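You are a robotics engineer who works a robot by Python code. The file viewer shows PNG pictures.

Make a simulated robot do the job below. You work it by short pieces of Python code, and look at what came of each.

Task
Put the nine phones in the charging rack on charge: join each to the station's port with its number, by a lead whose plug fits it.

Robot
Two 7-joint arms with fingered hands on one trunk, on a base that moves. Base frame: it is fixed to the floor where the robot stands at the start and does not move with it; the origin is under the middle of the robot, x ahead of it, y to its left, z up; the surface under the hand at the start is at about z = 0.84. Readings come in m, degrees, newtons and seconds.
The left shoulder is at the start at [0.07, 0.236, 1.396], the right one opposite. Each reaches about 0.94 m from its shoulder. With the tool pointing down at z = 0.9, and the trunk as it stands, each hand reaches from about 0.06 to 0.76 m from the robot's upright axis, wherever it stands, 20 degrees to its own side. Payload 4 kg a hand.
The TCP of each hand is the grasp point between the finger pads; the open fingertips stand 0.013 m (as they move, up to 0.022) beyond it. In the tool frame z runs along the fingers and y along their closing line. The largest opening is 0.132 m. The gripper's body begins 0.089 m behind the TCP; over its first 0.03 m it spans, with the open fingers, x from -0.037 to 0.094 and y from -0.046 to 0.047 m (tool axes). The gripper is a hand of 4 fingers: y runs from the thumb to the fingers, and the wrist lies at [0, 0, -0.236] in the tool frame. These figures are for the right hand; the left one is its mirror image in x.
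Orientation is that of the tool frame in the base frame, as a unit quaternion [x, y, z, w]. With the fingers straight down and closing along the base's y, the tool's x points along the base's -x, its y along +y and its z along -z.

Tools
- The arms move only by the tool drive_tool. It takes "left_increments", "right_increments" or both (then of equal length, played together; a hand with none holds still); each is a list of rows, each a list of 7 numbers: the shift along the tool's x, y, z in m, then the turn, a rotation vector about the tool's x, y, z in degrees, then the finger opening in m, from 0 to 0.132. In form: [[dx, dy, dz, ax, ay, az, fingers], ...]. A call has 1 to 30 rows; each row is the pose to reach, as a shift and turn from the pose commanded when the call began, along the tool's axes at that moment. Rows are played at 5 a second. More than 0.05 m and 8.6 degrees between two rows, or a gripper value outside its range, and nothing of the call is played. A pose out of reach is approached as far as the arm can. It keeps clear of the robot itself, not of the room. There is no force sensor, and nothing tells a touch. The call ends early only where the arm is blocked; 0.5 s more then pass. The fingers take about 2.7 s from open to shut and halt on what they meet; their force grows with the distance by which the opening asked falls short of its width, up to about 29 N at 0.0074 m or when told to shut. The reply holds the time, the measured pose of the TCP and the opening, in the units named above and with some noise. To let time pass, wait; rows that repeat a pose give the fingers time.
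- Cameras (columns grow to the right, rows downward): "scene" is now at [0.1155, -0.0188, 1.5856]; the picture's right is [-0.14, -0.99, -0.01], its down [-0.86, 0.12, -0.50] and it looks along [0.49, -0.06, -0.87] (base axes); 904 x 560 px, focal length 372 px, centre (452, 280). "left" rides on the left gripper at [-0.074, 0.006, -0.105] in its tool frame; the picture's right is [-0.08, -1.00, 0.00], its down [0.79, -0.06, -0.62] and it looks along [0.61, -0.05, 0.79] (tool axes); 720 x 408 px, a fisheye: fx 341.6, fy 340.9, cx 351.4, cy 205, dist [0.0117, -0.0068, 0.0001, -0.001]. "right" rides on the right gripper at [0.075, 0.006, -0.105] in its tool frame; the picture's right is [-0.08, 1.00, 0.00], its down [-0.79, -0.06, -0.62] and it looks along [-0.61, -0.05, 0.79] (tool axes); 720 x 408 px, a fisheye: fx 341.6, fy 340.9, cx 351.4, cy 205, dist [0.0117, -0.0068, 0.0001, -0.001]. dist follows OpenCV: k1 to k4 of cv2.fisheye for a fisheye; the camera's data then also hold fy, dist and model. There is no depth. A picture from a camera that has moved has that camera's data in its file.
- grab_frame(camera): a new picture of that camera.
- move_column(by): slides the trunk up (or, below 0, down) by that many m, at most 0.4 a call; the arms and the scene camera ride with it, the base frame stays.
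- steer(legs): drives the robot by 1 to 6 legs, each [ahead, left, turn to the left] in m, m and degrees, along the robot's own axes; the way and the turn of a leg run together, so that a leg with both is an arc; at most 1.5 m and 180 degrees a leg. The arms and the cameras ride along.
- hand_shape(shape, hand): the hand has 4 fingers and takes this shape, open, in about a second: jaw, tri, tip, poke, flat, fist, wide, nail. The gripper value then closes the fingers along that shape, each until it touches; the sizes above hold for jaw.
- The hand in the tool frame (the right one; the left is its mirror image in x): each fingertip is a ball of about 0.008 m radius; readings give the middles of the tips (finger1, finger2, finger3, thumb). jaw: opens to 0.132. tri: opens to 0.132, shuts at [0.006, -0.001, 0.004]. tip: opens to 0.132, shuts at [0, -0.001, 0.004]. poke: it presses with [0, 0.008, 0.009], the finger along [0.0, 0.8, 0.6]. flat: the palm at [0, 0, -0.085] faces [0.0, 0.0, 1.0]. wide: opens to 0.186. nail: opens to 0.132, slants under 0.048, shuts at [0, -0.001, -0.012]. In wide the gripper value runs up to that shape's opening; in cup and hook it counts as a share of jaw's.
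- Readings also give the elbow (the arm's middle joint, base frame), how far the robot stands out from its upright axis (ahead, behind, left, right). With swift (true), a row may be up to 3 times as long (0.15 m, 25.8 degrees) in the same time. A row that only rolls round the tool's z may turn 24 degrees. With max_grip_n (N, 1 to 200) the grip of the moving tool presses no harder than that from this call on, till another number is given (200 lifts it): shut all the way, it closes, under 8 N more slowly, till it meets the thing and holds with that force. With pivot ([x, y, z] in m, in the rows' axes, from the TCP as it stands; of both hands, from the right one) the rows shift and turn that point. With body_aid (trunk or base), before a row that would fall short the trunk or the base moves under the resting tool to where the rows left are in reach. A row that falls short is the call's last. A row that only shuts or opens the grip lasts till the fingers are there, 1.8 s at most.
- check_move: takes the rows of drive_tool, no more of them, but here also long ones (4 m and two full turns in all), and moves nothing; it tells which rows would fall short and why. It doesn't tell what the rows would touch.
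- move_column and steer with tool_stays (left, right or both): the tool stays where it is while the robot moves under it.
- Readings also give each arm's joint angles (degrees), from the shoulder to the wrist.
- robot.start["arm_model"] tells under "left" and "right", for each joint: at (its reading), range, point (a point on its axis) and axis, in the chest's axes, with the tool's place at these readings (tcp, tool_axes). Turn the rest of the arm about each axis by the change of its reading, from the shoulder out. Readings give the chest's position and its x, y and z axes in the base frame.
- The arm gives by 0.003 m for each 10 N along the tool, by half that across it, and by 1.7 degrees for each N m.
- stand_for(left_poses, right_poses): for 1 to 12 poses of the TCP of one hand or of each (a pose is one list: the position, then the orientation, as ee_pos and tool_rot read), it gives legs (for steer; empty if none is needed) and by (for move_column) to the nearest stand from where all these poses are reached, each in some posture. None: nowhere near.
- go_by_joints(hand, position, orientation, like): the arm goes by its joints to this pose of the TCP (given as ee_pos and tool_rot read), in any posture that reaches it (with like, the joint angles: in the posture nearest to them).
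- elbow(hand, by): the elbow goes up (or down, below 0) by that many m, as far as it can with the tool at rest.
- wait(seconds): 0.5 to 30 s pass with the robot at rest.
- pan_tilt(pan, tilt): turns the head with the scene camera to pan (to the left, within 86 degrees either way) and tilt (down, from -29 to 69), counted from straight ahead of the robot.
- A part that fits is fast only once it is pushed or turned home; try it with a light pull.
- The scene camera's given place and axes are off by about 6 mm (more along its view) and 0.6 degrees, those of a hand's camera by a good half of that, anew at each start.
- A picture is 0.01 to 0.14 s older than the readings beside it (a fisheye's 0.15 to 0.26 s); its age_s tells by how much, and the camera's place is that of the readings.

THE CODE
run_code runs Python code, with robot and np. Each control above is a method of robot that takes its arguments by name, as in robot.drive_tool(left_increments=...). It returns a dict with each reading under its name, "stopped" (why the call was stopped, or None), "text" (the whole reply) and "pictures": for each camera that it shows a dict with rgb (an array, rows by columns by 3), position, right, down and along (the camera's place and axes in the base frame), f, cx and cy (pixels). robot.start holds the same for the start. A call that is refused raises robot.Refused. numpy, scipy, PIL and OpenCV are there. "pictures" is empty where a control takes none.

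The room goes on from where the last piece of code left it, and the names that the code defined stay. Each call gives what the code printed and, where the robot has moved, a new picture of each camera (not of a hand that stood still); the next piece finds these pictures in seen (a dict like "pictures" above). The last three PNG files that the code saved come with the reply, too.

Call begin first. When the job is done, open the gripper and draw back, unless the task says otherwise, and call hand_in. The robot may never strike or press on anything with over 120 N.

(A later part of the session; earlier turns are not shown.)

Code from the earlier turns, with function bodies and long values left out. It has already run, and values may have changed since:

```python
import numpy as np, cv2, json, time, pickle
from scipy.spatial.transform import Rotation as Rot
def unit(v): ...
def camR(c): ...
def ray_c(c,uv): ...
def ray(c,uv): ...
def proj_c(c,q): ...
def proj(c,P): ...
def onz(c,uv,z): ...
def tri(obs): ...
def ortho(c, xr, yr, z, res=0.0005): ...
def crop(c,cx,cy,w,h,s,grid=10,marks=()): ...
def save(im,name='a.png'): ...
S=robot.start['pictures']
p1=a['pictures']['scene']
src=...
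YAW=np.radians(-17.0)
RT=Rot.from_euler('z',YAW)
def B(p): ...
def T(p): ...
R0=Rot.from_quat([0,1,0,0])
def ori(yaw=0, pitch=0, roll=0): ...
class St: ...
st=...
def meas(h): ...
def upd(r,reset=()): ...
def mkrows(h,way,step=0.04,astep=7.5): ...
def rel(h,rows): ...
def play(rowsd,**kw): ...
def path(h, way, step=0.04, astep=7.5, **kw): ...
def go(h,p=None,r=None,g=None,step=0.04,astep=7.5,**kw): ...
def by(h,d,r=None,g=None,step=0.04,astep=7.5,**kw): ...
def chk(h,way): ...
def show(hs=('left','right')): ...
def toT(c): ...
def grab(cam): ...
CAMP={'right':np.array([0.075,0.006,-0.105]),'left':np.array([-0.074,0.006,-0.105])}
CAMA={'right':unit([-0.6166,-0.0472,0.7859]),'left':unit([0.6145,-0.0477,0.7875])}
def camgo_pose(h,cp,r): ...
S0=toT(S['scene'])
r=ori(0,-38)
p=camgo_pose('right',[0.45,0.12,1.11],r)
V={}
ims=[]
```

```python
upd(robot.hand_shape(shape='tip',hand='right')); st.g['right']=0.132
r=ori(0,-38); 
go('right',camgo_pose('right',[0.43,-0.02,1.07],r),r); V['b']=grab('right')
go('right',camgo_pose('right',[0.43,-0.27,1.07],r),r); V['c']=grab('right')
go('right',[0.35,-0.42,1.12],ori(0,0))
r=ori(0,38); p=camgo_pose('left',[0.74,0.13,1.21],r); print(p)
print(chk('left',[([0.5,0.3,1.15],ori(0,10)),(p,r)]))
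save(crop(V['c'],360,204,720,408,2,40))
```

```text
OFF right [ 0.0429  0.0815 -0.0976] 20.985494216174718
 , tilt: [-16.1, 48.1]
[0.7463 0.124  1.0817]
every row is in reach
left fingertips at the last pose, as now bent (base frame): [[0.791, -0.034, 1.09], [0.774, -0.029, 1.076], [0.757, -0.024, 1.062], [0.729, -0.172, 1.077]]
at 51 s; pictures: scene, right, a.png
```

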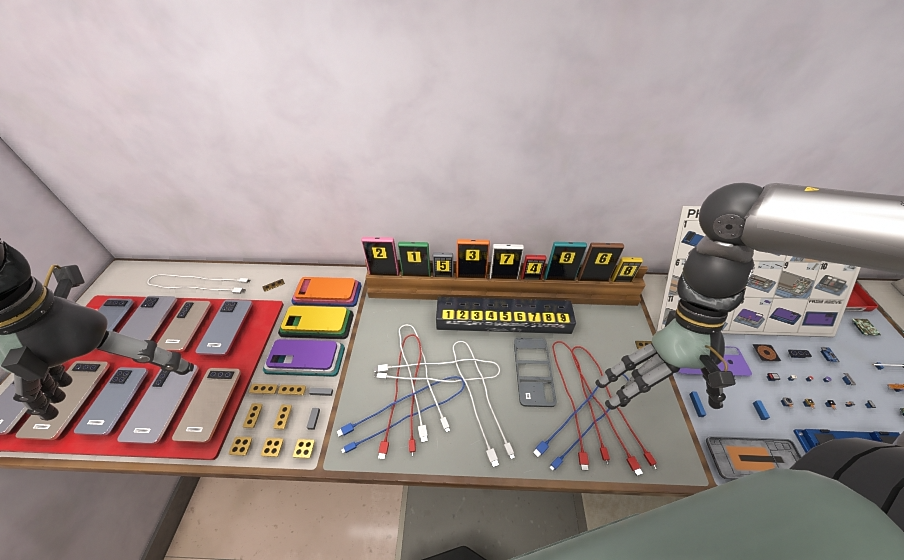

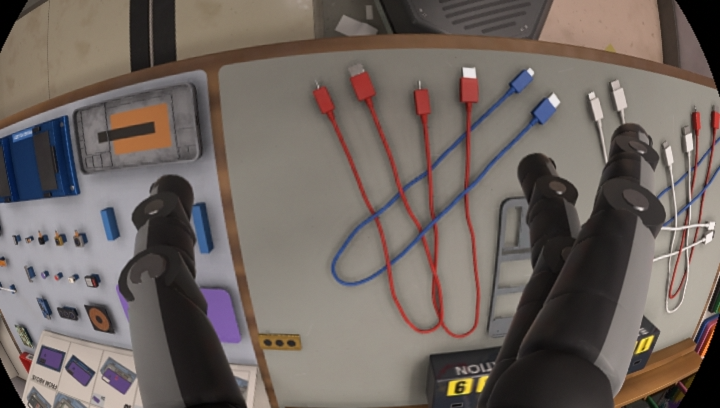

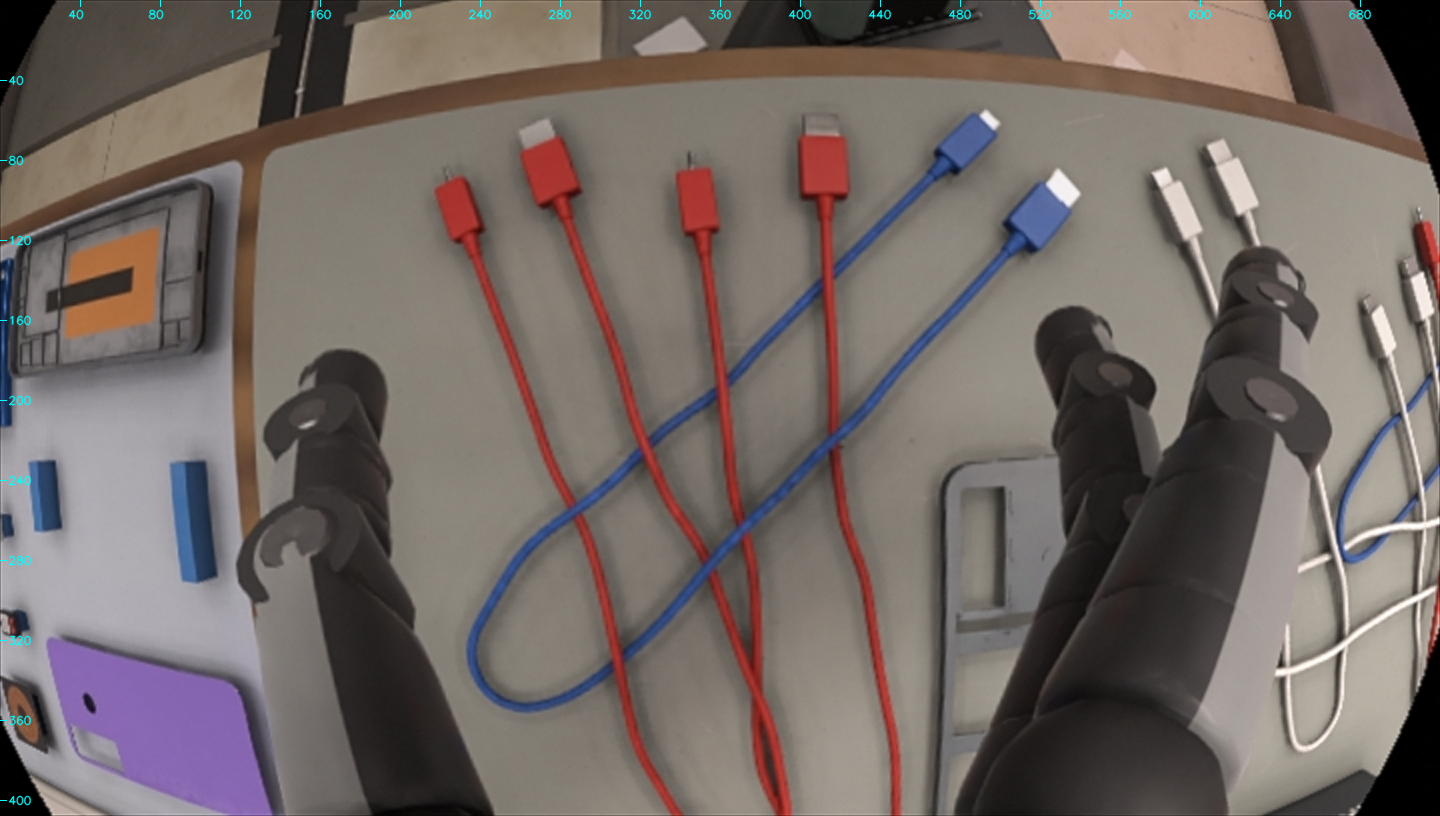

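```python
print(st.r['text']); show()
r=ori(0,38)
path('left',[([0.5,0.3,1.15],ori(0,10),None),(camgo_pose('left',[0.745,0.14,1.21],r),r,None)]); show('left')
V['p1']=grab('left')
go('left',camgo_pose('left',[0.745,0.0,1.21],r),r); V['p2']=grab('left'); show('left')
save(crop(V['p1'],360,204,720,408,2,40),'a.png')
```

```text
time: 51.4
left_ee_pos: [0.4632, 0.33, 1.1466]
left_tool_rot: [-0.001, 1.0, 0.001, 0.001]
left_finger_gap: 0.1315
left_shape: jaw
left_fingertips: [[-0.0221, 0.074, 0.005], [-0.0006, 0.0739, 0.0045], [0.0227, 0.0733, 0.0044], [0.0005, -0.0763, 0.0046]]
left_joint angles: [126.1, 57.6, -126.5, 114.8, -77.6, 14.9, -127.2]
left_elbow: [0.2483, 0.517, 1.5043]
right_ee_pos: [0.2768, -0.4386, 1.0224]
right_tool_rot: [0.144, 0.973, 0.028, -0.18]
right_finger_gap: 0.1321
right_shape: tip
right_fingertips: [[0.0226, 0.1027, -0.0116], [-0.0003, 0.0742, 0.0045], [-0.0231, 0.1033, -0.0132], [-0.0005, -0.0758, 0.0038]]
right_joint angles: [122.2, 81.0, -141.6, 117.1, -84.1, 11.4, 49.1]
right_elbow: [0.1453, -0.5788, 1.4159]
right hand out of reach, approached as far as the arm can: row 4 (row 4: joint 3, 5 at its end (1 is at the shoulder); short by 0.029 m and 5.0 degrees)
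right joints allow a turn about the tool's z of: [120.0, -220.0]
trunk travel left (down, up): [-0.875, 0.065]
robot x, y, heading: [-0.0018, 0.0012, 0.1]
stands out: [0.563, 0.289, 0.589, 0.658]
chest position: [-0.003, -0.0078, 1.3987]
chest axes: [[1.0, 0.0, 0.0027], [0.0, 1.0, 0.0057], [-0.0027, -0.0057, 1.0]]
head pan, tilt: [-16.1, 48.1]
left T [0.3465 0.451  1.1466] err mm [-3.5  1.  -3.4] deg [ 0.  -0.1 -0. ] gap 0.1315 J [126.1, 57.6, -126.5, 114.8, -77.6, 14.9, -127.2] elb [0.09 0.57 1.5 ]
right T [ 0.3929 -0.3385  1.0224] err mm [0. 0. 0.] deg [0. 0. 0.] gap 0.1321 J [122.2, 81.0, -141.6, 117.1, -84.1, 11.4, 49.1] elb [ 0.31 -0.51  1.42]
left T [0.7531 0.134  1.0802] err mm [ 1.8 -0.  -1.5] deg [ 0. -0. -0.] gap 0.1315 J [96.6, -3.9, -119.8, 58.8, -41.9, -8.4, -128.7] elb [0.34 0.3  1.42]
left T [ 0.7504 -0.0086  1.0801] err mm [-0.9 -2.6 -1.6] deg [ 0.1 -0.2 -0.1] gap 0.1316 J [81.8, -21.3, -89.8, 34.8, -51.9, -28.4, -151.8] elb [0.34 0.19 1.36]
at 57 s; pictures: scene, left, a.png
```

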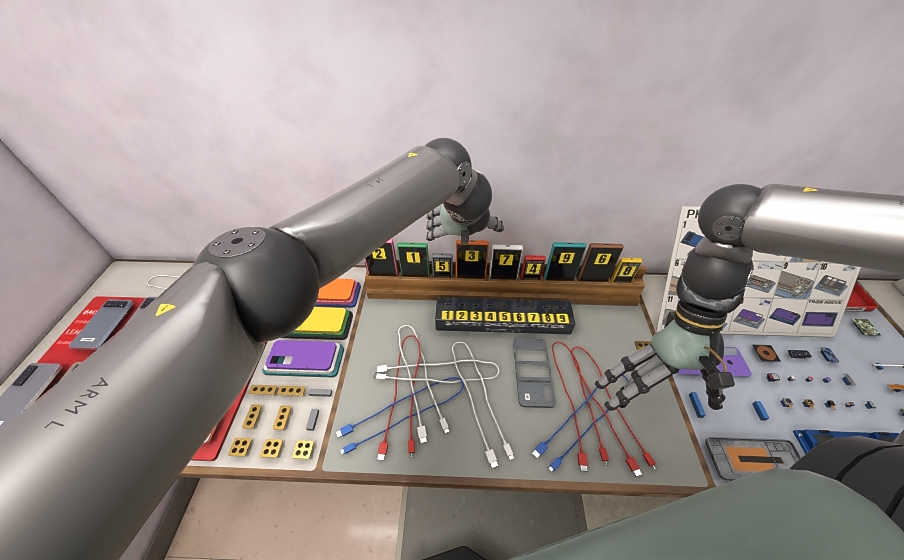

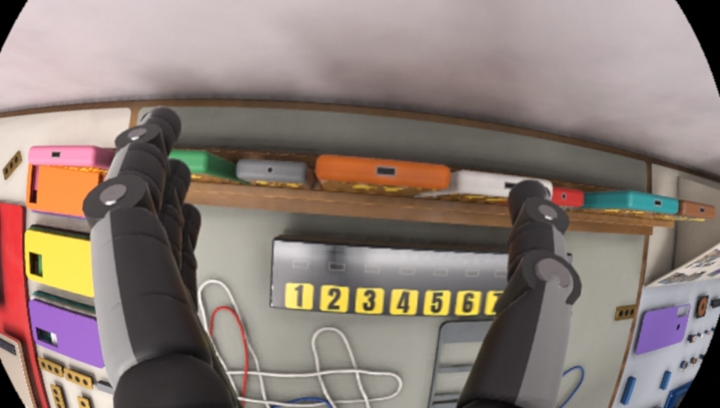

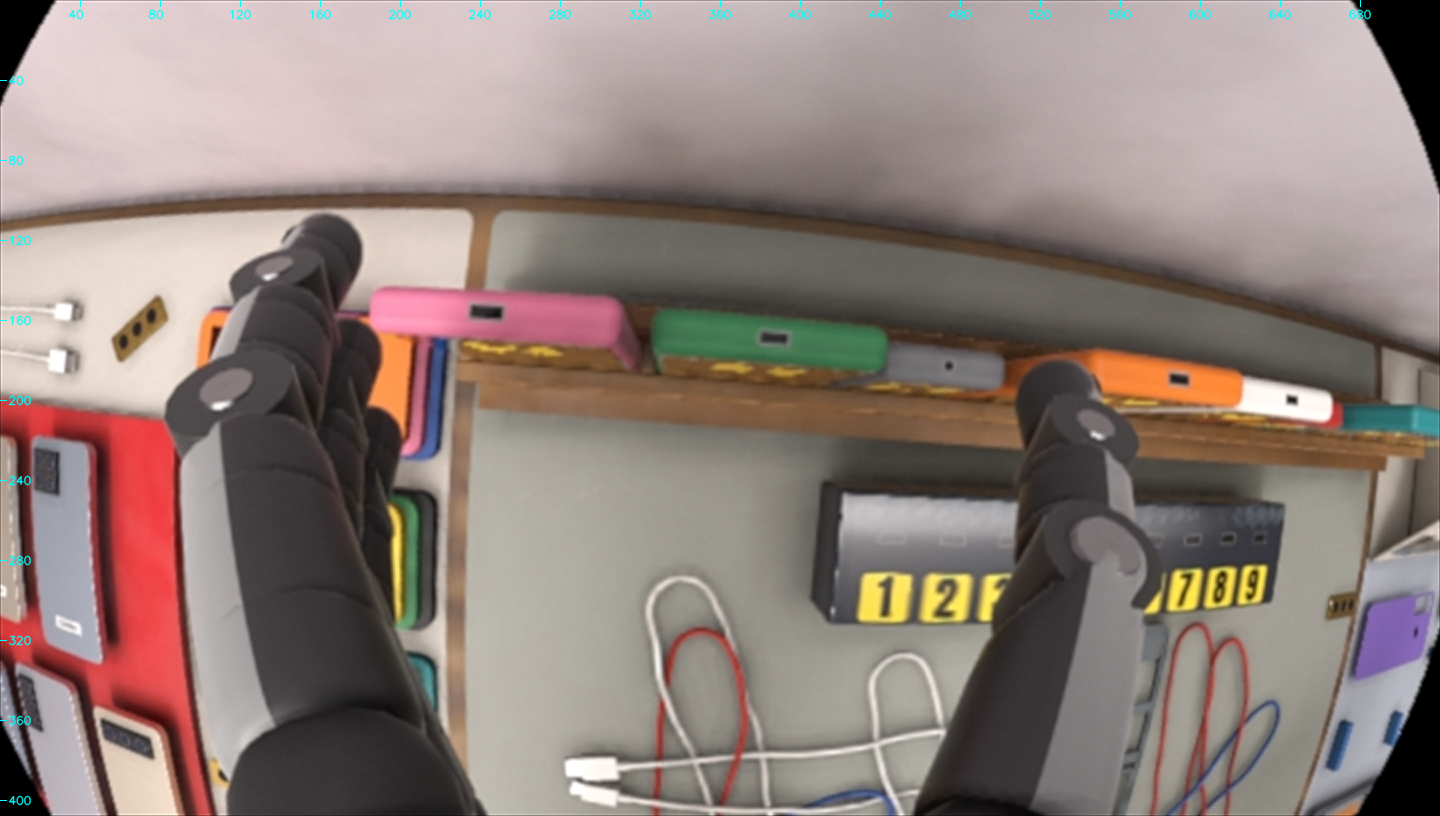

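```python
src = r'''
AM=robot.start['arm_model']
def fk(h,q):
    m=AM[h]; R=np.eye(3); t=np.zeros(3); pts=[]; axs=[]
    for i in range(7):
        a=unit(m['axis'][i]); p=np.array(m['point'][i]); pts.append(R@p+t); axs.append(R@a)
        Ri=Rot.from_rotvec(a*np.radians(q[i]-m['at'][i])).as_matrix()
        t=R@(p-Ri@p)+t; R=R@Ri
    return R@np.array(m['tcp'])+t, R@np.array(m['tool_axes']).T, np.array(pts), np.array(axs)
def chestT():
    return T(st.r['chest position']), RT.inv().as_matrix()@np.array(st.r['chest axes']).T
def ik(h,p,r,chest=None,q0=None,it=150):
    # p table frame, r base-frame Rot; returns q, error, margin
    cp,cR=chest or chestT(); pt=cR.T@(np.asarray(p)-cp); Rt=cR.T@(RT.inv()*r).as_matrix()
    rg=np.array(AM[h]['range']); q=np.array(q0 if q0 is not None else st.r[h+'_joint angles'],float)
    for k in range(it):
        x,R,P,A=fk(h,q); e=np.r_[pt-x,0.3*Rot.from_matrix(Rt@R.T).as_rotvec()]
        J=np.vstack([np.cross(A,x-P).T,0.3*A.T]); Ji=J.T@np.linalg.inv(J@J.T+1e-4*np.eye(6))
        d=np.degrees(Ji@e); d*=min(1,12/max(np.abs(d).max(),1e-9))
        gq=np.exp(-(q-rg[:,0])/12)-np.exp(-(rg[:,1]-q)/12)
        if k<it-15: d+=(np.eye(7)-Ji@J)@gq*8
        q=np.clip(q+d,rg[:,0],rg[:,1])
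    return np.round(q), round(float(np.linalg.norm(e)),4), round(float(min((q-rg[:,0]).min(),(rg[:,1]-q).min())))
'''
open('lib3.py','w').write(src); exec(src)
cp,cR=chestT()
for h in ('left','right'):
    x,R,P,A=fk(h,st.r[h+'_joint angles']); print(cp+cR@x,T(meas(h)[0]))
ch=lambda x,y,z=1.40,yaw=0:(np.array([x,y,z]),Rot.from_euler('z',yaw,degrees=True).as_matrix())
for bx,by_,bz in ((0.08,-0.1,1.40),(0.08,0.05,1.40),(0.08,-0.1,1.46)):
    print('base',bx,by_,bz)
    for nm,p in dict(s1=(0.672,0.025,0.92),s9=(0.672,-0.24,0.92),p2=(0.77,0.19,1.05),p8=(0.77,-0.41,1.0)).items():
        print(' R',nm,ik('right',p,ori(90,-25),ch(bx,by_,bz),AM['right']['at']))
    for p in ((0.38,0.2,0.84),(0.38,-0.35,0.84),(0.55,-0.3,0.84)):
        print(' L',p,ik('left',p,ori(0,0),ch(bx,by_,bz),AM['left']['at']),ik('left',p,ori(180,0),ch(bx,by_,bz),[100,30,-100,100,-70,10,80]))
```

```text
[ 0.7493 -0.0026  1.0784] [ 0.7504 -0.0086  1.0801]
[ 0.3911 -0.3339  1.0223] [ 0.3916 -0.3407  1.0209]
base 0.08 -0.1 1.4
 R s1 (array([  83.,  -23., -147.,    9.,   -2.,   82.,   38.]), 0.3531, 0)
 R s9 (array([  85.,   -5., -131.,   52.,  -76.,    8.,  -29.]), 0.0, 8)
 R p2 (array([  96.,  -23., -147.,    8.,   -0.,   85.,   46.]), 0.3424, 0)
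 R p8 (array([  87.,    3., -134.,   29.,  -77.,   15.,  -61.]), 0.0, 7)
 L (0.38, 0.2, 0.84) (array([  60.,   63., -108.,  120.,  -55.,  -33., -132.]), 0.0, 24) (array([  59.,   64., -106.,  120.,  -55.,  -33.,   48.]), 0.0, 24)
 L (0.38, -0.35, 0.84) (array([  21.,  -23.,  -57.,   54.,  -57.,  -85., -152.]), 0.0571, 0) (array([ 19., -23., -56.,  57., -48., -88.,  18.]), 0.0432, 0)
 L (0.55, -0.3, 0.84) (array([  67.,  -23., -121.,   29.,  -65.,    5., -112.]), 0.1734, 0) (array([  65.,  -23., -119.,   22.,  -66.,    5.,   64.]), 0.1368, 0)
base 0.08 0.05 1.4
 R s1 (array([  80.,  -23., -147.,   26.,  -69.,   42.,  -24.]), 0.0931, 0)
 R s9 (array([  88.,   16., -129.,   66.,  -72.,   -2.,  -37.]), 0.0, 12)
 R p2 (array([  99.,  -21., -147.,   17.,    0.,   85.,   35.]), 0.3291, 0)
 R p8 (array([  85.,   13., -138.,   20.,  -71.,   19.,  -74.]), 0.0, 9)
 L (0.38, 0.2, 0.84) (array([  69.,   33., -119.,  118.,  -61.,  -34.,  -99.]), 0.0, 23) (array([  69.,   33., -118.,  118.,  -61.,  -34.,   81.]), 0.0, 23)
 L (0.38, -0.35, 0.84) (array([  26.,  -23.,  -61.,   30.,  -24.,  -81., -172.]), 0.3618, 0) (array([ 23., -23., -61.,  33.,  -8., -83., -12.]), 0.3551, 0)
 L (0.55, -0.3, 0.84) (array([  66.,  -23., -147.,    6.,   -7.,   55.,  -43.]), 0.3486, 0) (array([  70.,  -23., -147.,   18.,   -6.,   49.,  137.]), 0.3883, 0)
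base 0.08 -0.1 1.46
 R s1 (array([  83.,  -22., -147.,   19.,   -0.,   73.,   40.]), 0.3779, 0)
 R s9 (array([  73.,   -9., -126.,   34.,  -76.,    1.,  -40.]), 0.0, 8)
 R p2 (array([  91.,  -23., -147.,    8.,   -0.,   82.,   47.]), 0.3611, 0)
 R p8 (array([  79.,   -3., -147.,   19.,  -67.,   32.,  -54.]), 0.0534, 0)
 L (0.38, 0.2, 0.84) (array([  52.,   59., -107.,  110.,  -46.,  -34., -140.]), 0.0, 32) (array([  49.,   60., -103.,  110.,  -47.,  -34.,   39.]), 0.0, 34)
 L (0.38, -0.35, 0.84) (array([  25.,  -23.,  -66.,   43.,  -44.,  -72., -160.]), 0.0576, 0) (array([ 17., -23., -62.,  49., -21., -79.,  -4.]), 0.0322, 0)
 L (0.55, -0.3, 0.84) (array([  60.,  -23., -147.,   21.,  -49.,   26.,  -95.]), 0.2107, 0) (array([  60.,  -23., -147.,   21.,  -49.,   26.,   85.]), 0.211, 0)
at 57 s; pictures: none, as the robot has not moved
```

```python
r=ori(0,38)
go('left',camgo_pose('left',[0.66,0.05,1.15],r),r); V['s1']=grab('left')
path('left',[([0.5,0.3,1.12],ori(0,15),None),([0.27,0.42,1.0],ori(0,0),None)])
print(chk('left',[([0.20,0.45,1.0],ori(60,0))]))
V['u1']=grab('left'); show()
save(crop(V['s1'],360,204,720,408,2,40),'a.png')
save(crop(V['u1'],360,204,720,408,2,40),'b.png')
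```

```text
every row is in reach
left fingertips at the last pose, as now bent (base frame): [[0.29, 0.443, 0.992], [0.273, 0.427, 0.992], [0.256, 0.412, 0.992], [0.375, 0.317, 0.994]]
left T [0.2718 0.4212 0.9994] err mm [ 1.8  1.2 -0.6] deg [ 0.  -0.1 -0.1] gap 0.1316 J [93.2, 67.9, -113.4, 123.8, -71.8, -9.8, -143.1] elb [0.06 0.59 1.4 ]
right T [ 0.3918 -0.3409  1.0207] err mm [-1.1 -2.4 -1.7] deg [-0.2  0.1  0. ] gap 0.1321 J [123.1, 80.3, -143.9, 116.6, -82.5, 11.4, 48.9] elb [ 0.31 -0.51  1.42]
at 63 s; pictures: scene, left, a.png, b.png
```

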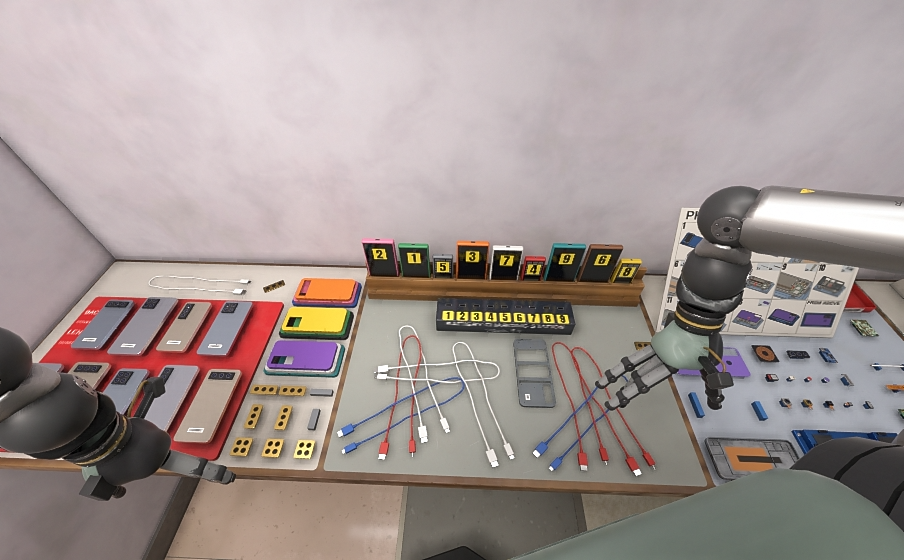

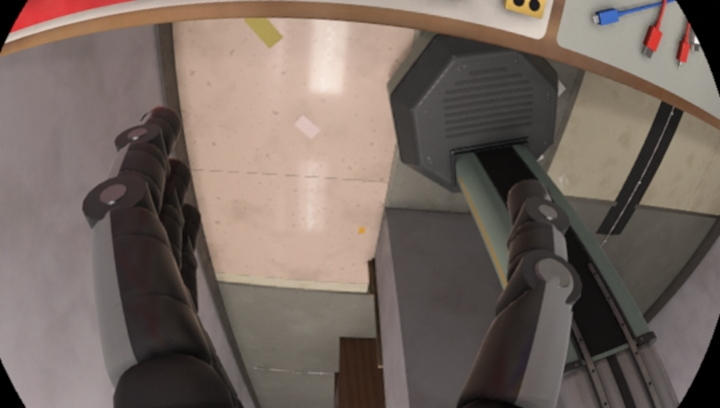

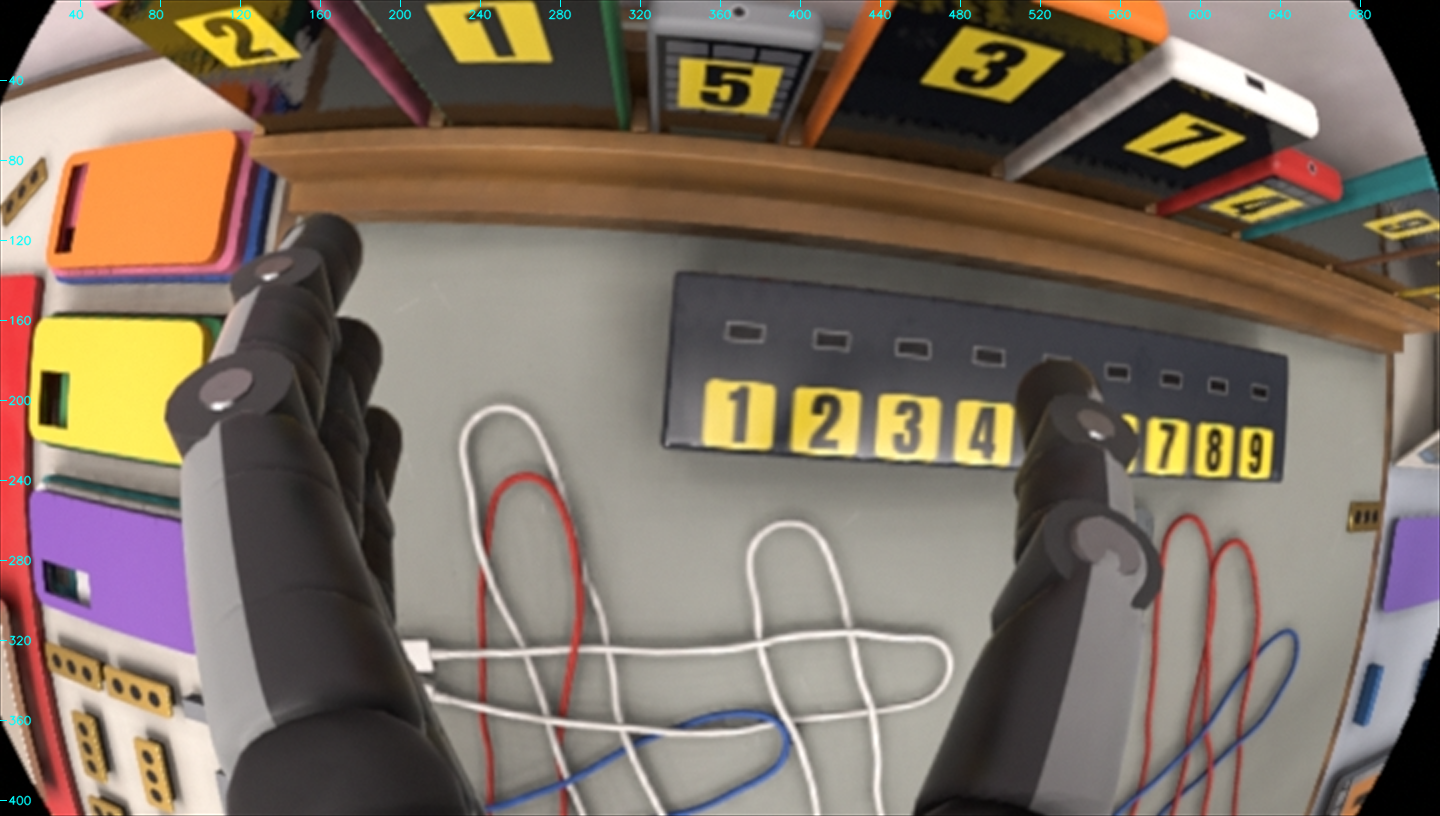

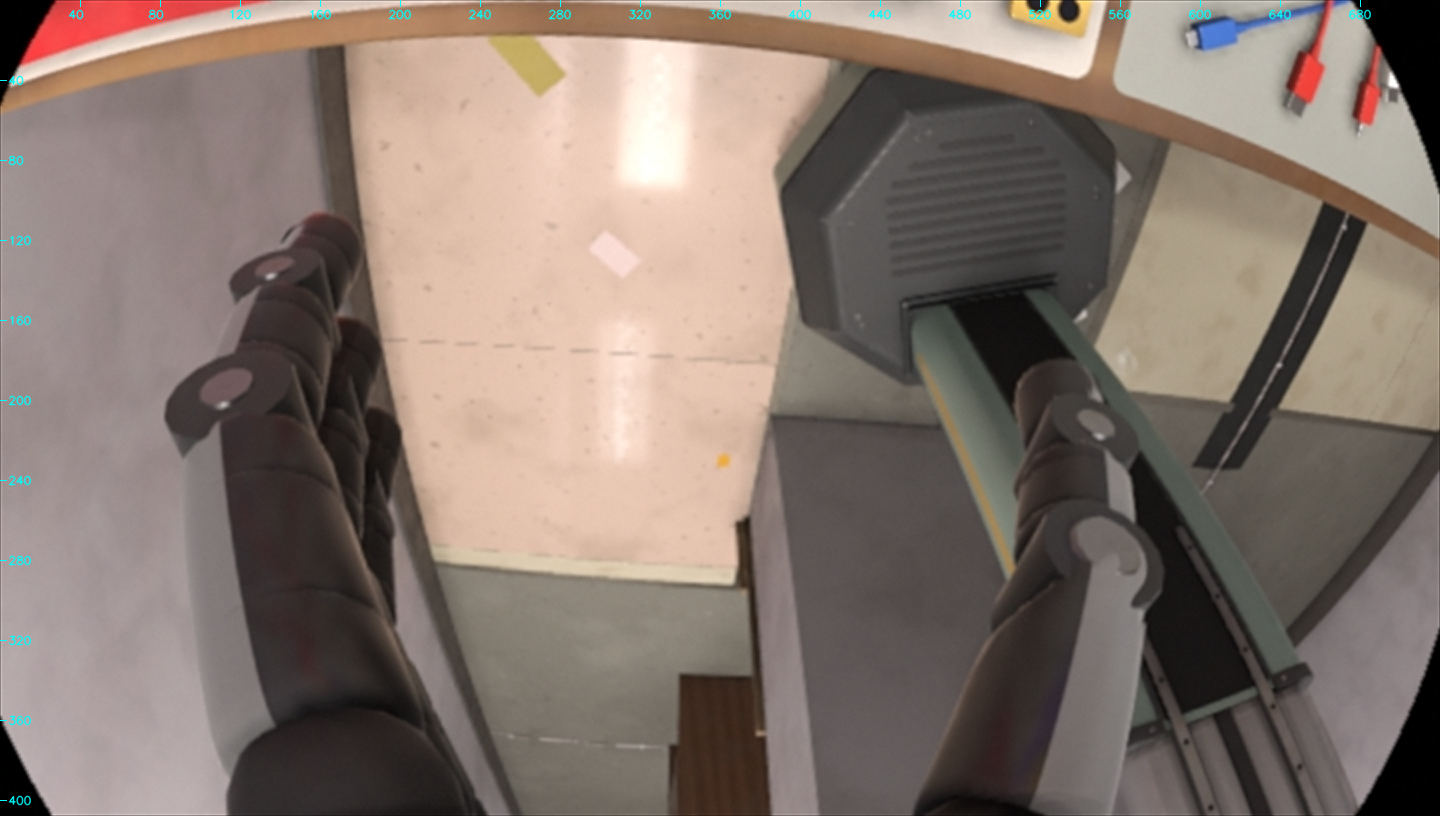

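```python
c=V['u1']
for n,uv in dict(blockL=(386,208),blockR=(470,212),blockfar=(375,260),wall1=(172,25),wall2=(216,273),basef=(437,33),basel=(390,88),baser=(557,75)).items(): print(n,onz(c,uv,0.0))
c=V['s1']
for uv in ((372.3,165.7),(415.7,170),(456.3,174),(494.5,177.7),(558.7,185.7),(585.3,189.3),(609,192.5),(630,195.7)): print(onz(c,uv,0.90))
save(ortho(V['a'],(0.32,0.72),(-0.1,0.5),0.843,0.0005),'a.png')
```

```text
blockL [-0.5206  0.2135  0.    ]
blockR [-0.5164 -0.1599  0.    ]
blockfar [-0.8386  0.221   0.    ]
wall1 [0.2041 1.0137 0.    ]
wall2 [-1.0198  1.0329  0.    ]
basef [0.1995 0.1384 0.    ]
basel [-0.0088  0.2665  0.    ]
baser [ 0.1408 -0.3449  0.    ]
[0.6879 0.0295 0.9   ]
[ 0.6871 -0.003   0.9   ]
[ 0.6866 -0.0351  0.9   ]
[ 0.6864 -0.0678  0.9   ]
[ 0.6853 -0.1323  0.9   ]
[ 0.6847 -0.1644  0.9   ]
[ 0.6843 -0.197   0.9   ]
[ 0.6837 -0.2299  0.9   ]
at 63 s; pictures: a.png
```

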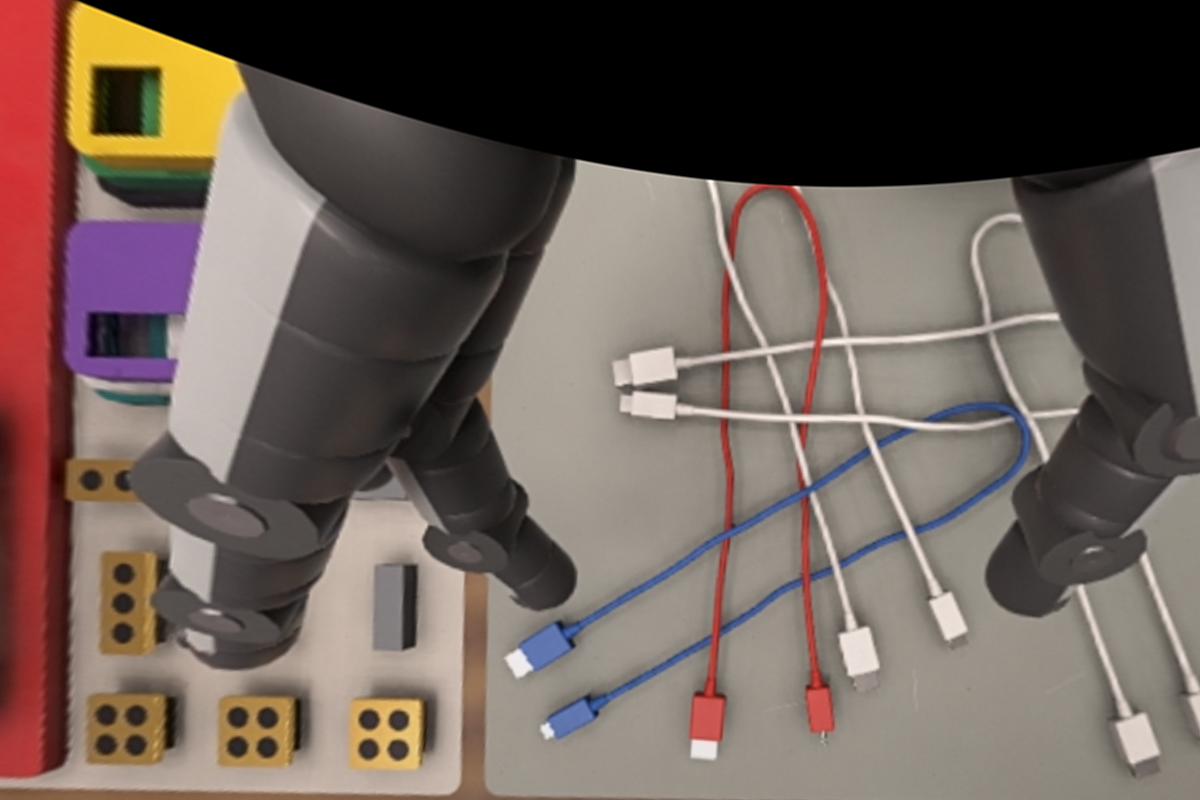

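```python
src = r'''
def basepose():
    x,y,h=st.r['robot x, y, heading']; p=T([x,y,0]); return np.array([p[0],p[1],h-np.degrees(YAW)])
def base(x=None,y=None,h=None,**kw):
    b=basepose(); x=b[0] if x is None else x; y=b[1] if y is None else y; h=b[2] if h is None else h
    legs=[]; a=b[2]
    if abs(h-b[2])>1.0: legs.append([0,0,float(h-b[2])]); a=h
    d=Rot.from_euler('z',-a,degrees=True).apply([x-b[0],y-b[1],0])
    if np.linalg.norm(d)>0.004: legs.append([float(d[0]),float(d[1]),0])
    if legs: upd(robot.steer(legs=legs,**kw),('left','right'))
    return basepose()
def rd(n=1):
    ps={h:[] for h in ('left','right')}; qs={h:[] for h in ps}
    for i in range(n):
        r=robot.wait(seconds=0.5)
        for h in ps: ps[h].append(r[h+'_ee_pos']); qs[h].append(r[h+'_tool_rot'])
    r=dict(r)
    for h in ps:
        r[h+'_ee_pos']=np.mean(ps[h],0); r[h+'_tool_rot']=Rot.from_quat(qs[h]).mean().as_quat()
    st.r=r; return r
def sync(*hs):
    for h in hs or ('left','right'): st.cmd[h]=meas(h)
'''
open('lib4.py','w').write(src); exec(src)
sync()
go('right',[0.45,-0.25,1.08],ori(0,0)); 
go('left',[0.36,0.36,1.08],ori(17,0))
t=time.time()
print(base(0.0,0.2,0)); show(); print(time.time()-t)
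t=time.time(); L=[]
for i in range(10):
    r=robot.wait(seconds=0.5); L.append(r['left_ee_pos']+r['right_ee_pos']+r['left_tool_rot']+r['chest position'])
print(np.std(L,0)*1000,time.time()-t)
t=time.time(); a=robot.grab_frame(camera='left'); print(a['text'],a['taken'],time.time()-t)
L=[]
for i in range(5):
    a=robot.grab_frame(camera='left')['pictures']['left']; L.append(np.r_[a['position'],a['along']])
print(np.array(L))
```

```text
[0.0012 0.1979 0.1   ]
left T [0.4519 0.4347 1.0779] err mm [0. 0. 0.] deg [0. 0. 0.] gap 0.1316 J [109.3, 48.5, -116.6, 120.4, -73.4, 4.9, -110.3] elb [0.31 0.67 1.47]
right T [ 0.3621 -0.177   1.0816] err mm [0. 0. 0.] deg [0. 0. 0.] gap 0.1321 J [125.8, 77.7, -130.7, 132.9, -81.0, 1.4, 69.9] elb [ 0.16 -0.37  1.44]
1.9580585956573486
[0.04   0.0447 0.     0.04   0.0539 0.03   0.     0.     0.     0.     0.03   0.0781 0.    ] 3.9932851791381836
taken  2.556673765182495
[[ 0.6334  0.2682  1.1822 -0.6024  0.1346 -0.7867]
 [ 0.6334  0.2682  1.1822 -0.6024  0.1346 -0.7867]
 [ 0.6334  0.2682  1.1822 -0.6024  0.1346 -0.7867]
 [ 0.6334  0.2682  1.1822 -0.6024  0.1346 -0.7867]
 [ 0.6334  0.2682  1.1822 -0.6024  0.1346 -0.7867]]
at 74 s; pictures: scene, right, left
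```

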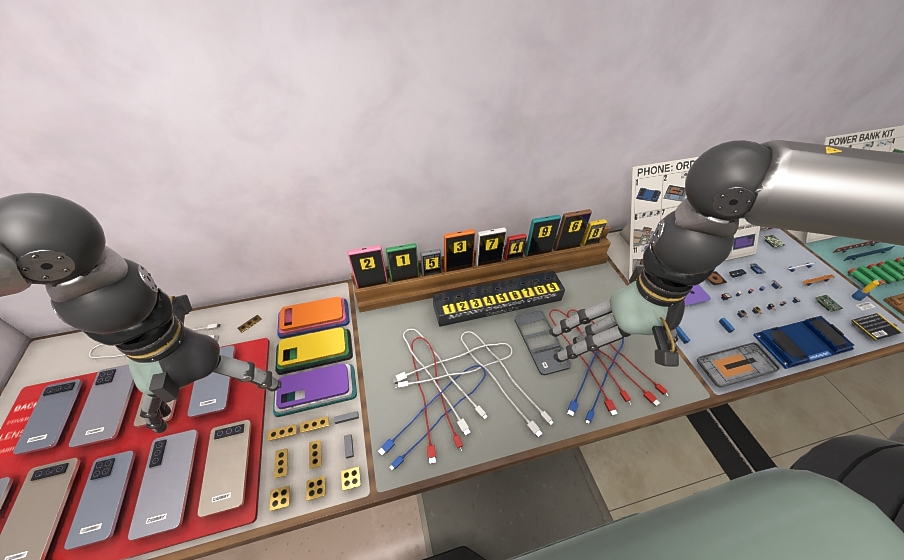

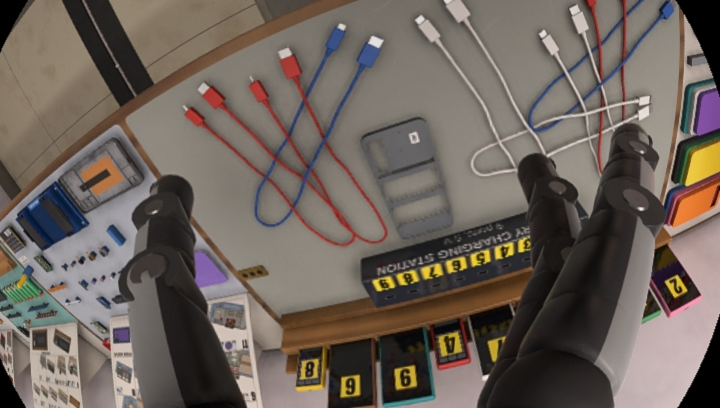

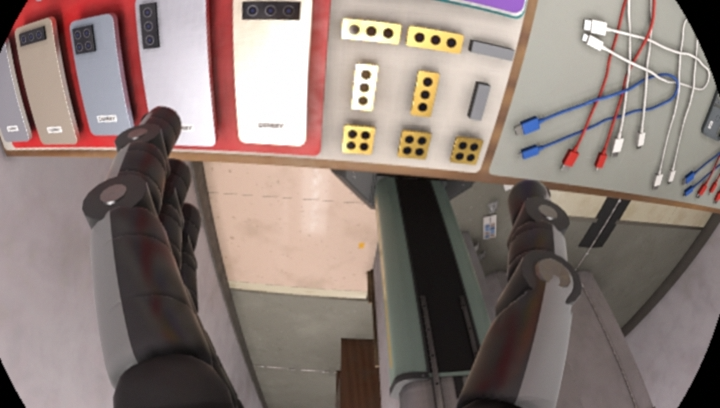

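```python
robot.pan_tilt(pan=0,tilt=52)
def viewpose(h,tgt,r,d):
    a=T(r.apply(CAMA[h])); return camgo_pose(h,np.asarray(tgt)-a*d,r)
def reach(h,way):
    t=chk(h,way); return t.startswith('every row')
CAL={'left':[],'right':[]}
tg=np.array([0.42,0.37,0.85])
for yaw,pit,rol,d in [(0,38,0,0.22),(0,15,0,0.24),(0,55,0,0.25),(-40,30,0,0.22),(-30,30,20,0.28),(40,30,0,0.22),(40,30,-15,0.3),(80,20,0,0.24),(120,10,0,0.24),(160,-5,0,0.26),(180,10,0,0.24),(180,25,0,0.22)]:
    r=ori(yaw,pit,rol); p=viewpose('left',tg,r,d); sync()
    if not reach('left',[(p,r)]): print('skip',yaw,pit); continue
    go('left',p,r); rd(2); CAL['left'].append(grab('left')); print(yaw,pit,np.round(p,3),st.r['left_joint angles'])
ims=[cv2.resize(c['rgb'],(480,272)) for c in CAL['left']]
while len(ims)%3: ims.append(ims[0]*0)
save(np.vstack([np.hstack(ims[i:i+3]) for i in range(0,len(ims),3)]))
```

```text
0 38 [0.426 0.374 0.941] [82.5, 38.9, -130.8, 131.7, -46.1, -71.1, -103.7]
0 15 [0.469 0.375 0.95 ] [88.7, 39.9, -117.8, 118.2, -60.5, -28.6, -106.1]
0 55 [0.39  0.376 0.968] [68.7, 36.8, -129.0, 134.4, -58.0, -102.3, -91.9]
skip -40 30
skip -30 30
40 30 [0.432 0.386 0.94 ] [7.7, 33.5, -46.5, 123.8, -7.7, -103.1, -173.0]
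40 30 [0.41  0.429 1.011] [-18.9, 20.6, -6.9, 142.1, -35.8, -91.8, -171.7]
skip 80 20
skip 120 10
160 -5 [0.329 0.396 0.942] [-23.0, -1.8, -3.1, 135.6, -4.3, -108.0, -104.0]
skip 180 10
skip 180 25
at 94 s; pictures: scene, left, a.png
```

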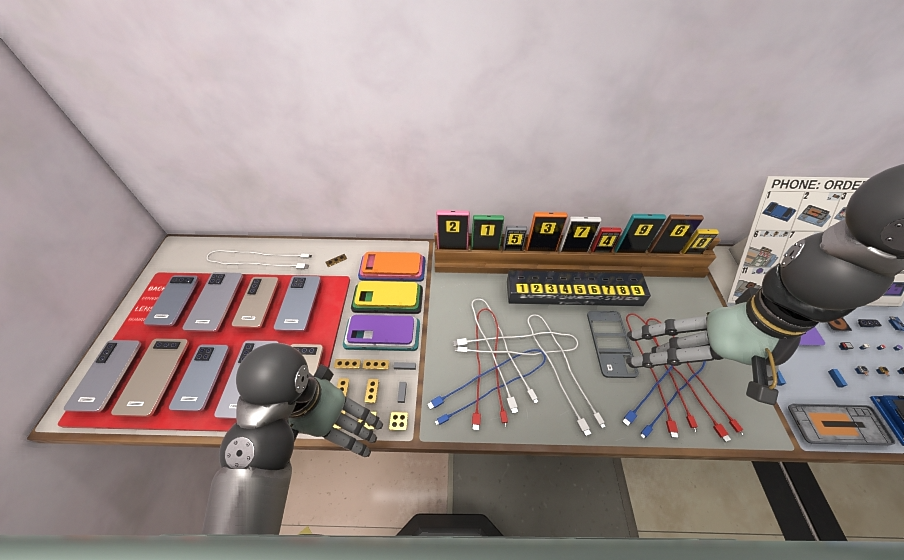

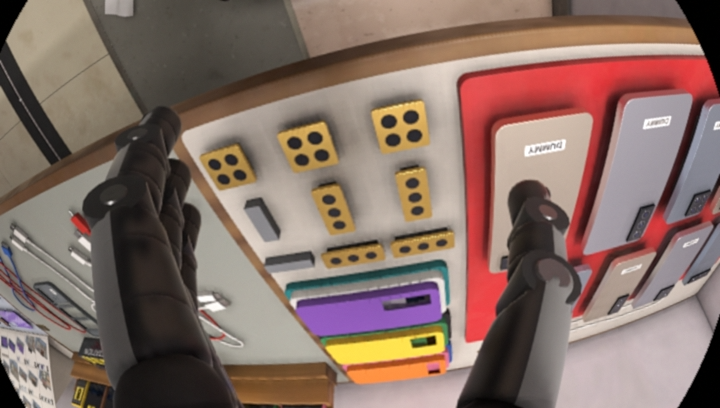

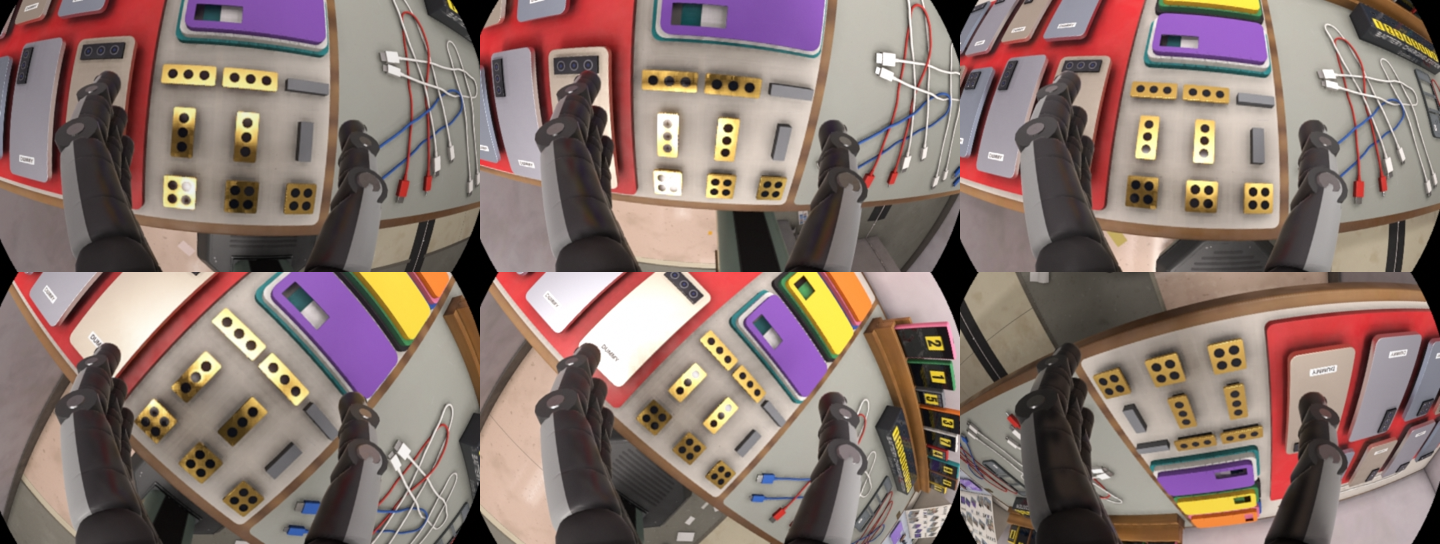

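```python
src = r'''
SEED={'left':[80,35,-110,105,-60,-10,-90],'right':[80,35,-110,105,-60,10,20]}
def bestik(h,p,r,chest=None,seed=None):
    best=None
    for j7 in (-120,0,120):
        s=list(seed or SEED[h]); s[6]=j7
        o=ik(h,p,r,chest,s,80)
        if best is None or (o[1]>0.002,-o[2],o[1])<(best[1]>0.002,-best[2],best[1]): best=o
    return best
def goj(h,p,r,like=None):
    if like is None:
        like,e,m=bestik(h,p,r)
        if e>0.003: print('no ik',like,e)
    upd(robot.go_by_joints(hand=h,position=[float(x) for x in B(p)],orientation=[float(x) for x in r.as_quat()],like=[float(x) for x in like]),(h,))
def viewpose(h,tgt,r,d):
    a=T(r.apply(CAMA[h])); return camgo_pose(h,np.asarray(tgt)-a*d,r)
def reach(h,way):
    t=chk(h,way); return t.startswith('every row')
'''
open('lib5.py','w').write(src); exec(src)
sync(); by('left',[0.08,0,0.08]); show('left')
goj('left',[0.45,0.40,1.05],ori(100,0)); show('left')
for yaw,pit,rol,d in [(90,10,0,0.24),(180,0,0,0.24),(180,15,0,0.22)]:
    r=ori(yaw,pit,rol); p=viewpose('left',tg,r,d); sync()
    if not reach('left',[(p,r)]): print('skip',yaw,pit); continue
    go('left',p,r); rd(2); CAL['left'].append(grab('left')); print(yaw,pit,np.round(p,3),st.r['left_joint angles'])
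sync(); go('left',[0.42,0.38,1.08],ori(90,0)); show()
```

```text
OFF left [-0.0469  0.001  -0.0493] 0.0783720218515949
 , tilt: [0.1, 52.1]
left T [0.3617 0.3981 0.9735] err mm [0. 0. 0.] deg [0. 0. 0.] gap 0.1316 J [-14.6, -0.8, -4.0, 134.5, -1.0, -115.1, -105.6] elb [0.01 0.42 1.06]
left T [0.4502 0.3993 1.0502] err mm [0. 0. 0.] deg [0. 0. 0.] gap 0.1316 J [109.2, 41.0, -122.1, 119.8, -66.3, 3.3, -4.7] elb [0.34 0.64 1.48]
90 10 [0.415 0.428 0.945] [95.7, 34.8, -126.9, 117.2, -67.3, -12.6, -10.0]
180 0 [0.347 0.365 0.934] [84.5, 38.6, -117.3, 126.3, -66.9, -21.4, 84.2]
180 15 [0.379 0.366 0.932] [85.9, 34.6, -115.7, 108.8, -68.9, 2.1, 72.4]
left T [0.4178 0.3789 1.0796] err mm [-2.2 -1.1 -0.4] deg [-0.1 -0.2 -0.1] gap 0.1316 J [109.5, 41.6, -114.8, 127.4, -72.0, 4.4, -6.7] elb [0.34 0.64 1.48]
right T [ 0.3612 -0.1759  1.0823] err mm [-0.5  0.3 -0.1] deg [0. 0. 0.] gap 0.1321 J [127.5, 77.4, -132.3, 132.9, -80.8, 1.8, 70.0] elb [ 0.16 -0.37  1.44]
at 112 s; pictures: scene, left
```

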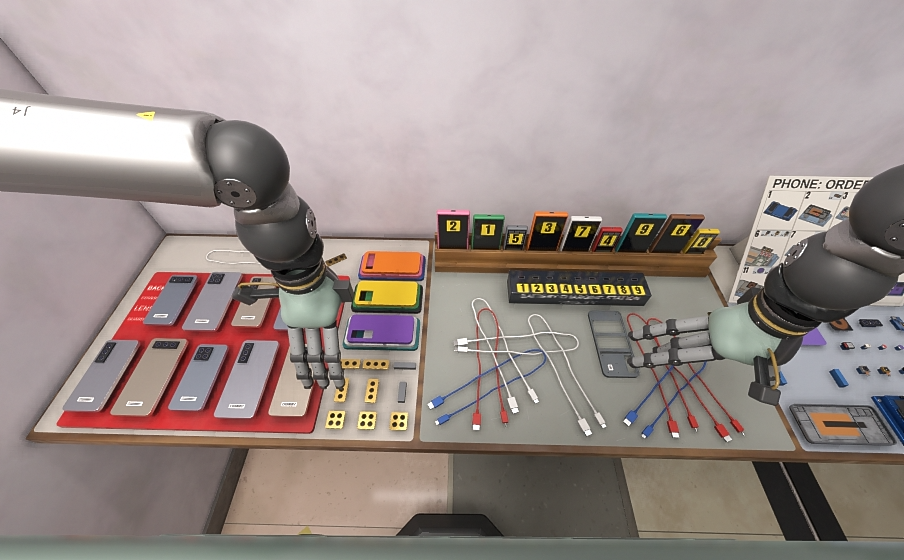

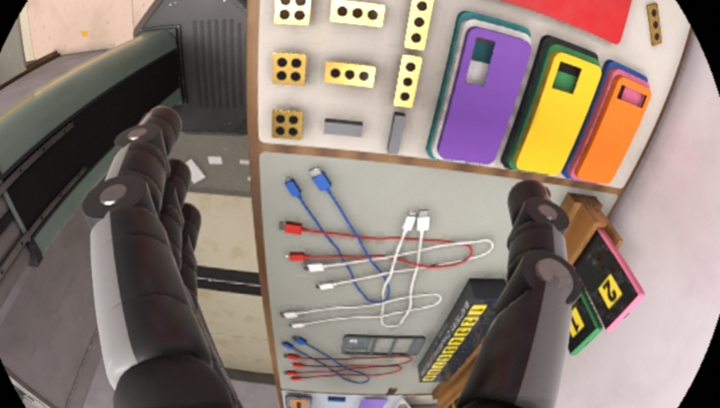

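```python
print(base(0.0,0.40,0)); print(st.r['stands out'])
sync(); go('left',[0.45,0.70,1.08],ori(90,0)); print(st.r['stands out'])
go('right',[0.42,0.25,1.03],ori(0,0))
for yaw,pit,rol,d in [(0,-38,0,0.22),(0,-15,0,0.24),(0,5,0,0.22),(-40,-15,0,0.24),(40,-30,0,0.22),(90,-25,0,0.28),(90,-5,0,0.22),(130,-10,0,0.24),(180,-20,0,0.24),(180,-5,0,0.22)]:
    r=ori(yaw,pit,rol); p=viewpose('right',tg,r,d); sync()
    if not reach('right',[(p,r)]): print('skip',yaw,pit); continue
    go('right',p,r); rd(2); CAL['right'].append(grab('right')); print(yaw,pit,np.round(p,3),st.r['right_joint angles'])
sync(); go('right',[0.45,0.2,1.05],ori(90,0)); show()
ims=[cv2.resize(c['rgb'],(360,204)) for c in CAL['right']]
while len(ims)%4: ims.append(ims[0]*0)
save(np.vstack([np.hstack(ims[i:i+4]) for i in range(0,len(ims),4)]))
```

```text
[0.0015 0.3989 0.1   ]
[0.503, 0.288, 0.52, 0.651]
[0.536, 0.288, 0.594, 0.65]
0 -38 [0.414 0.374 0.941] [86.3, -1.8, -127.5, 66.4, -68.4, 45.7, 65.6]
0 -15 [0.371 0.375 0.95 ] [91.4, 10.2, -118.1, 103.1, -62.3, 10.0, 91.9]
0 5 [0.354 0.374 0.912] [88.9, 5.3, -124.5, 115.2, -60.0, -20.1, 106.4]
-40 -15 [0.386 0.405 0.95 ] [85.8, 15.9, -111.3, 104.2, -60.5, 2.2, 126.8]
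40 -30 [0.403 0.361 0.939] [93.9, -12.2, -133.1, 77.0, -69.1, 34.9, 43.8]
90 -25 [0.413 0.33  0.996] [106.3, -10.6, -128.9, 101.8, -70.6, 15.4, 15.1]
90 -5 [0.416 0.316 0.923] [98.1, 8.8, -131.2, 108.9, -54.7, -4.2, 6.0]
130 -10 [0.453 0.323 0.945] [97.2, 8.4, -126.2, 106.9, -62.8, -8.7, -33.7]
180 -20 [0.46  0.365 0.954] [100.7, 4.1, -129.2, 114.4, -56.2, -24.4, -73.8]
180 -5 [0.474 0.366 0.923] [95.3, 8.0, -125.8, 100.0, -54.6, -6.0, -89.7]
left T [0.4486 0.7008 1.0796] err mm [-0. -0.  0.] deg [-0.  0.  0.] gap 0.1316 J [114.6, 58.5, -120.4, 120.9, -75.4, 5.9, -30.1] elb [0.26 0.92 1.46]
right T [0.4492 0.2    1.0494] err mm [-0.8 -0.  -0.6] deg [-0.2  0.3  0. ] gap 0.1321 J [105.8, 41.4, -114.7, 120.5, -72.4, 2.9, -12.9] elb [ 0.34 -0.05  1.45]
at 148 s; pictures: scene, right, left, a.png
```

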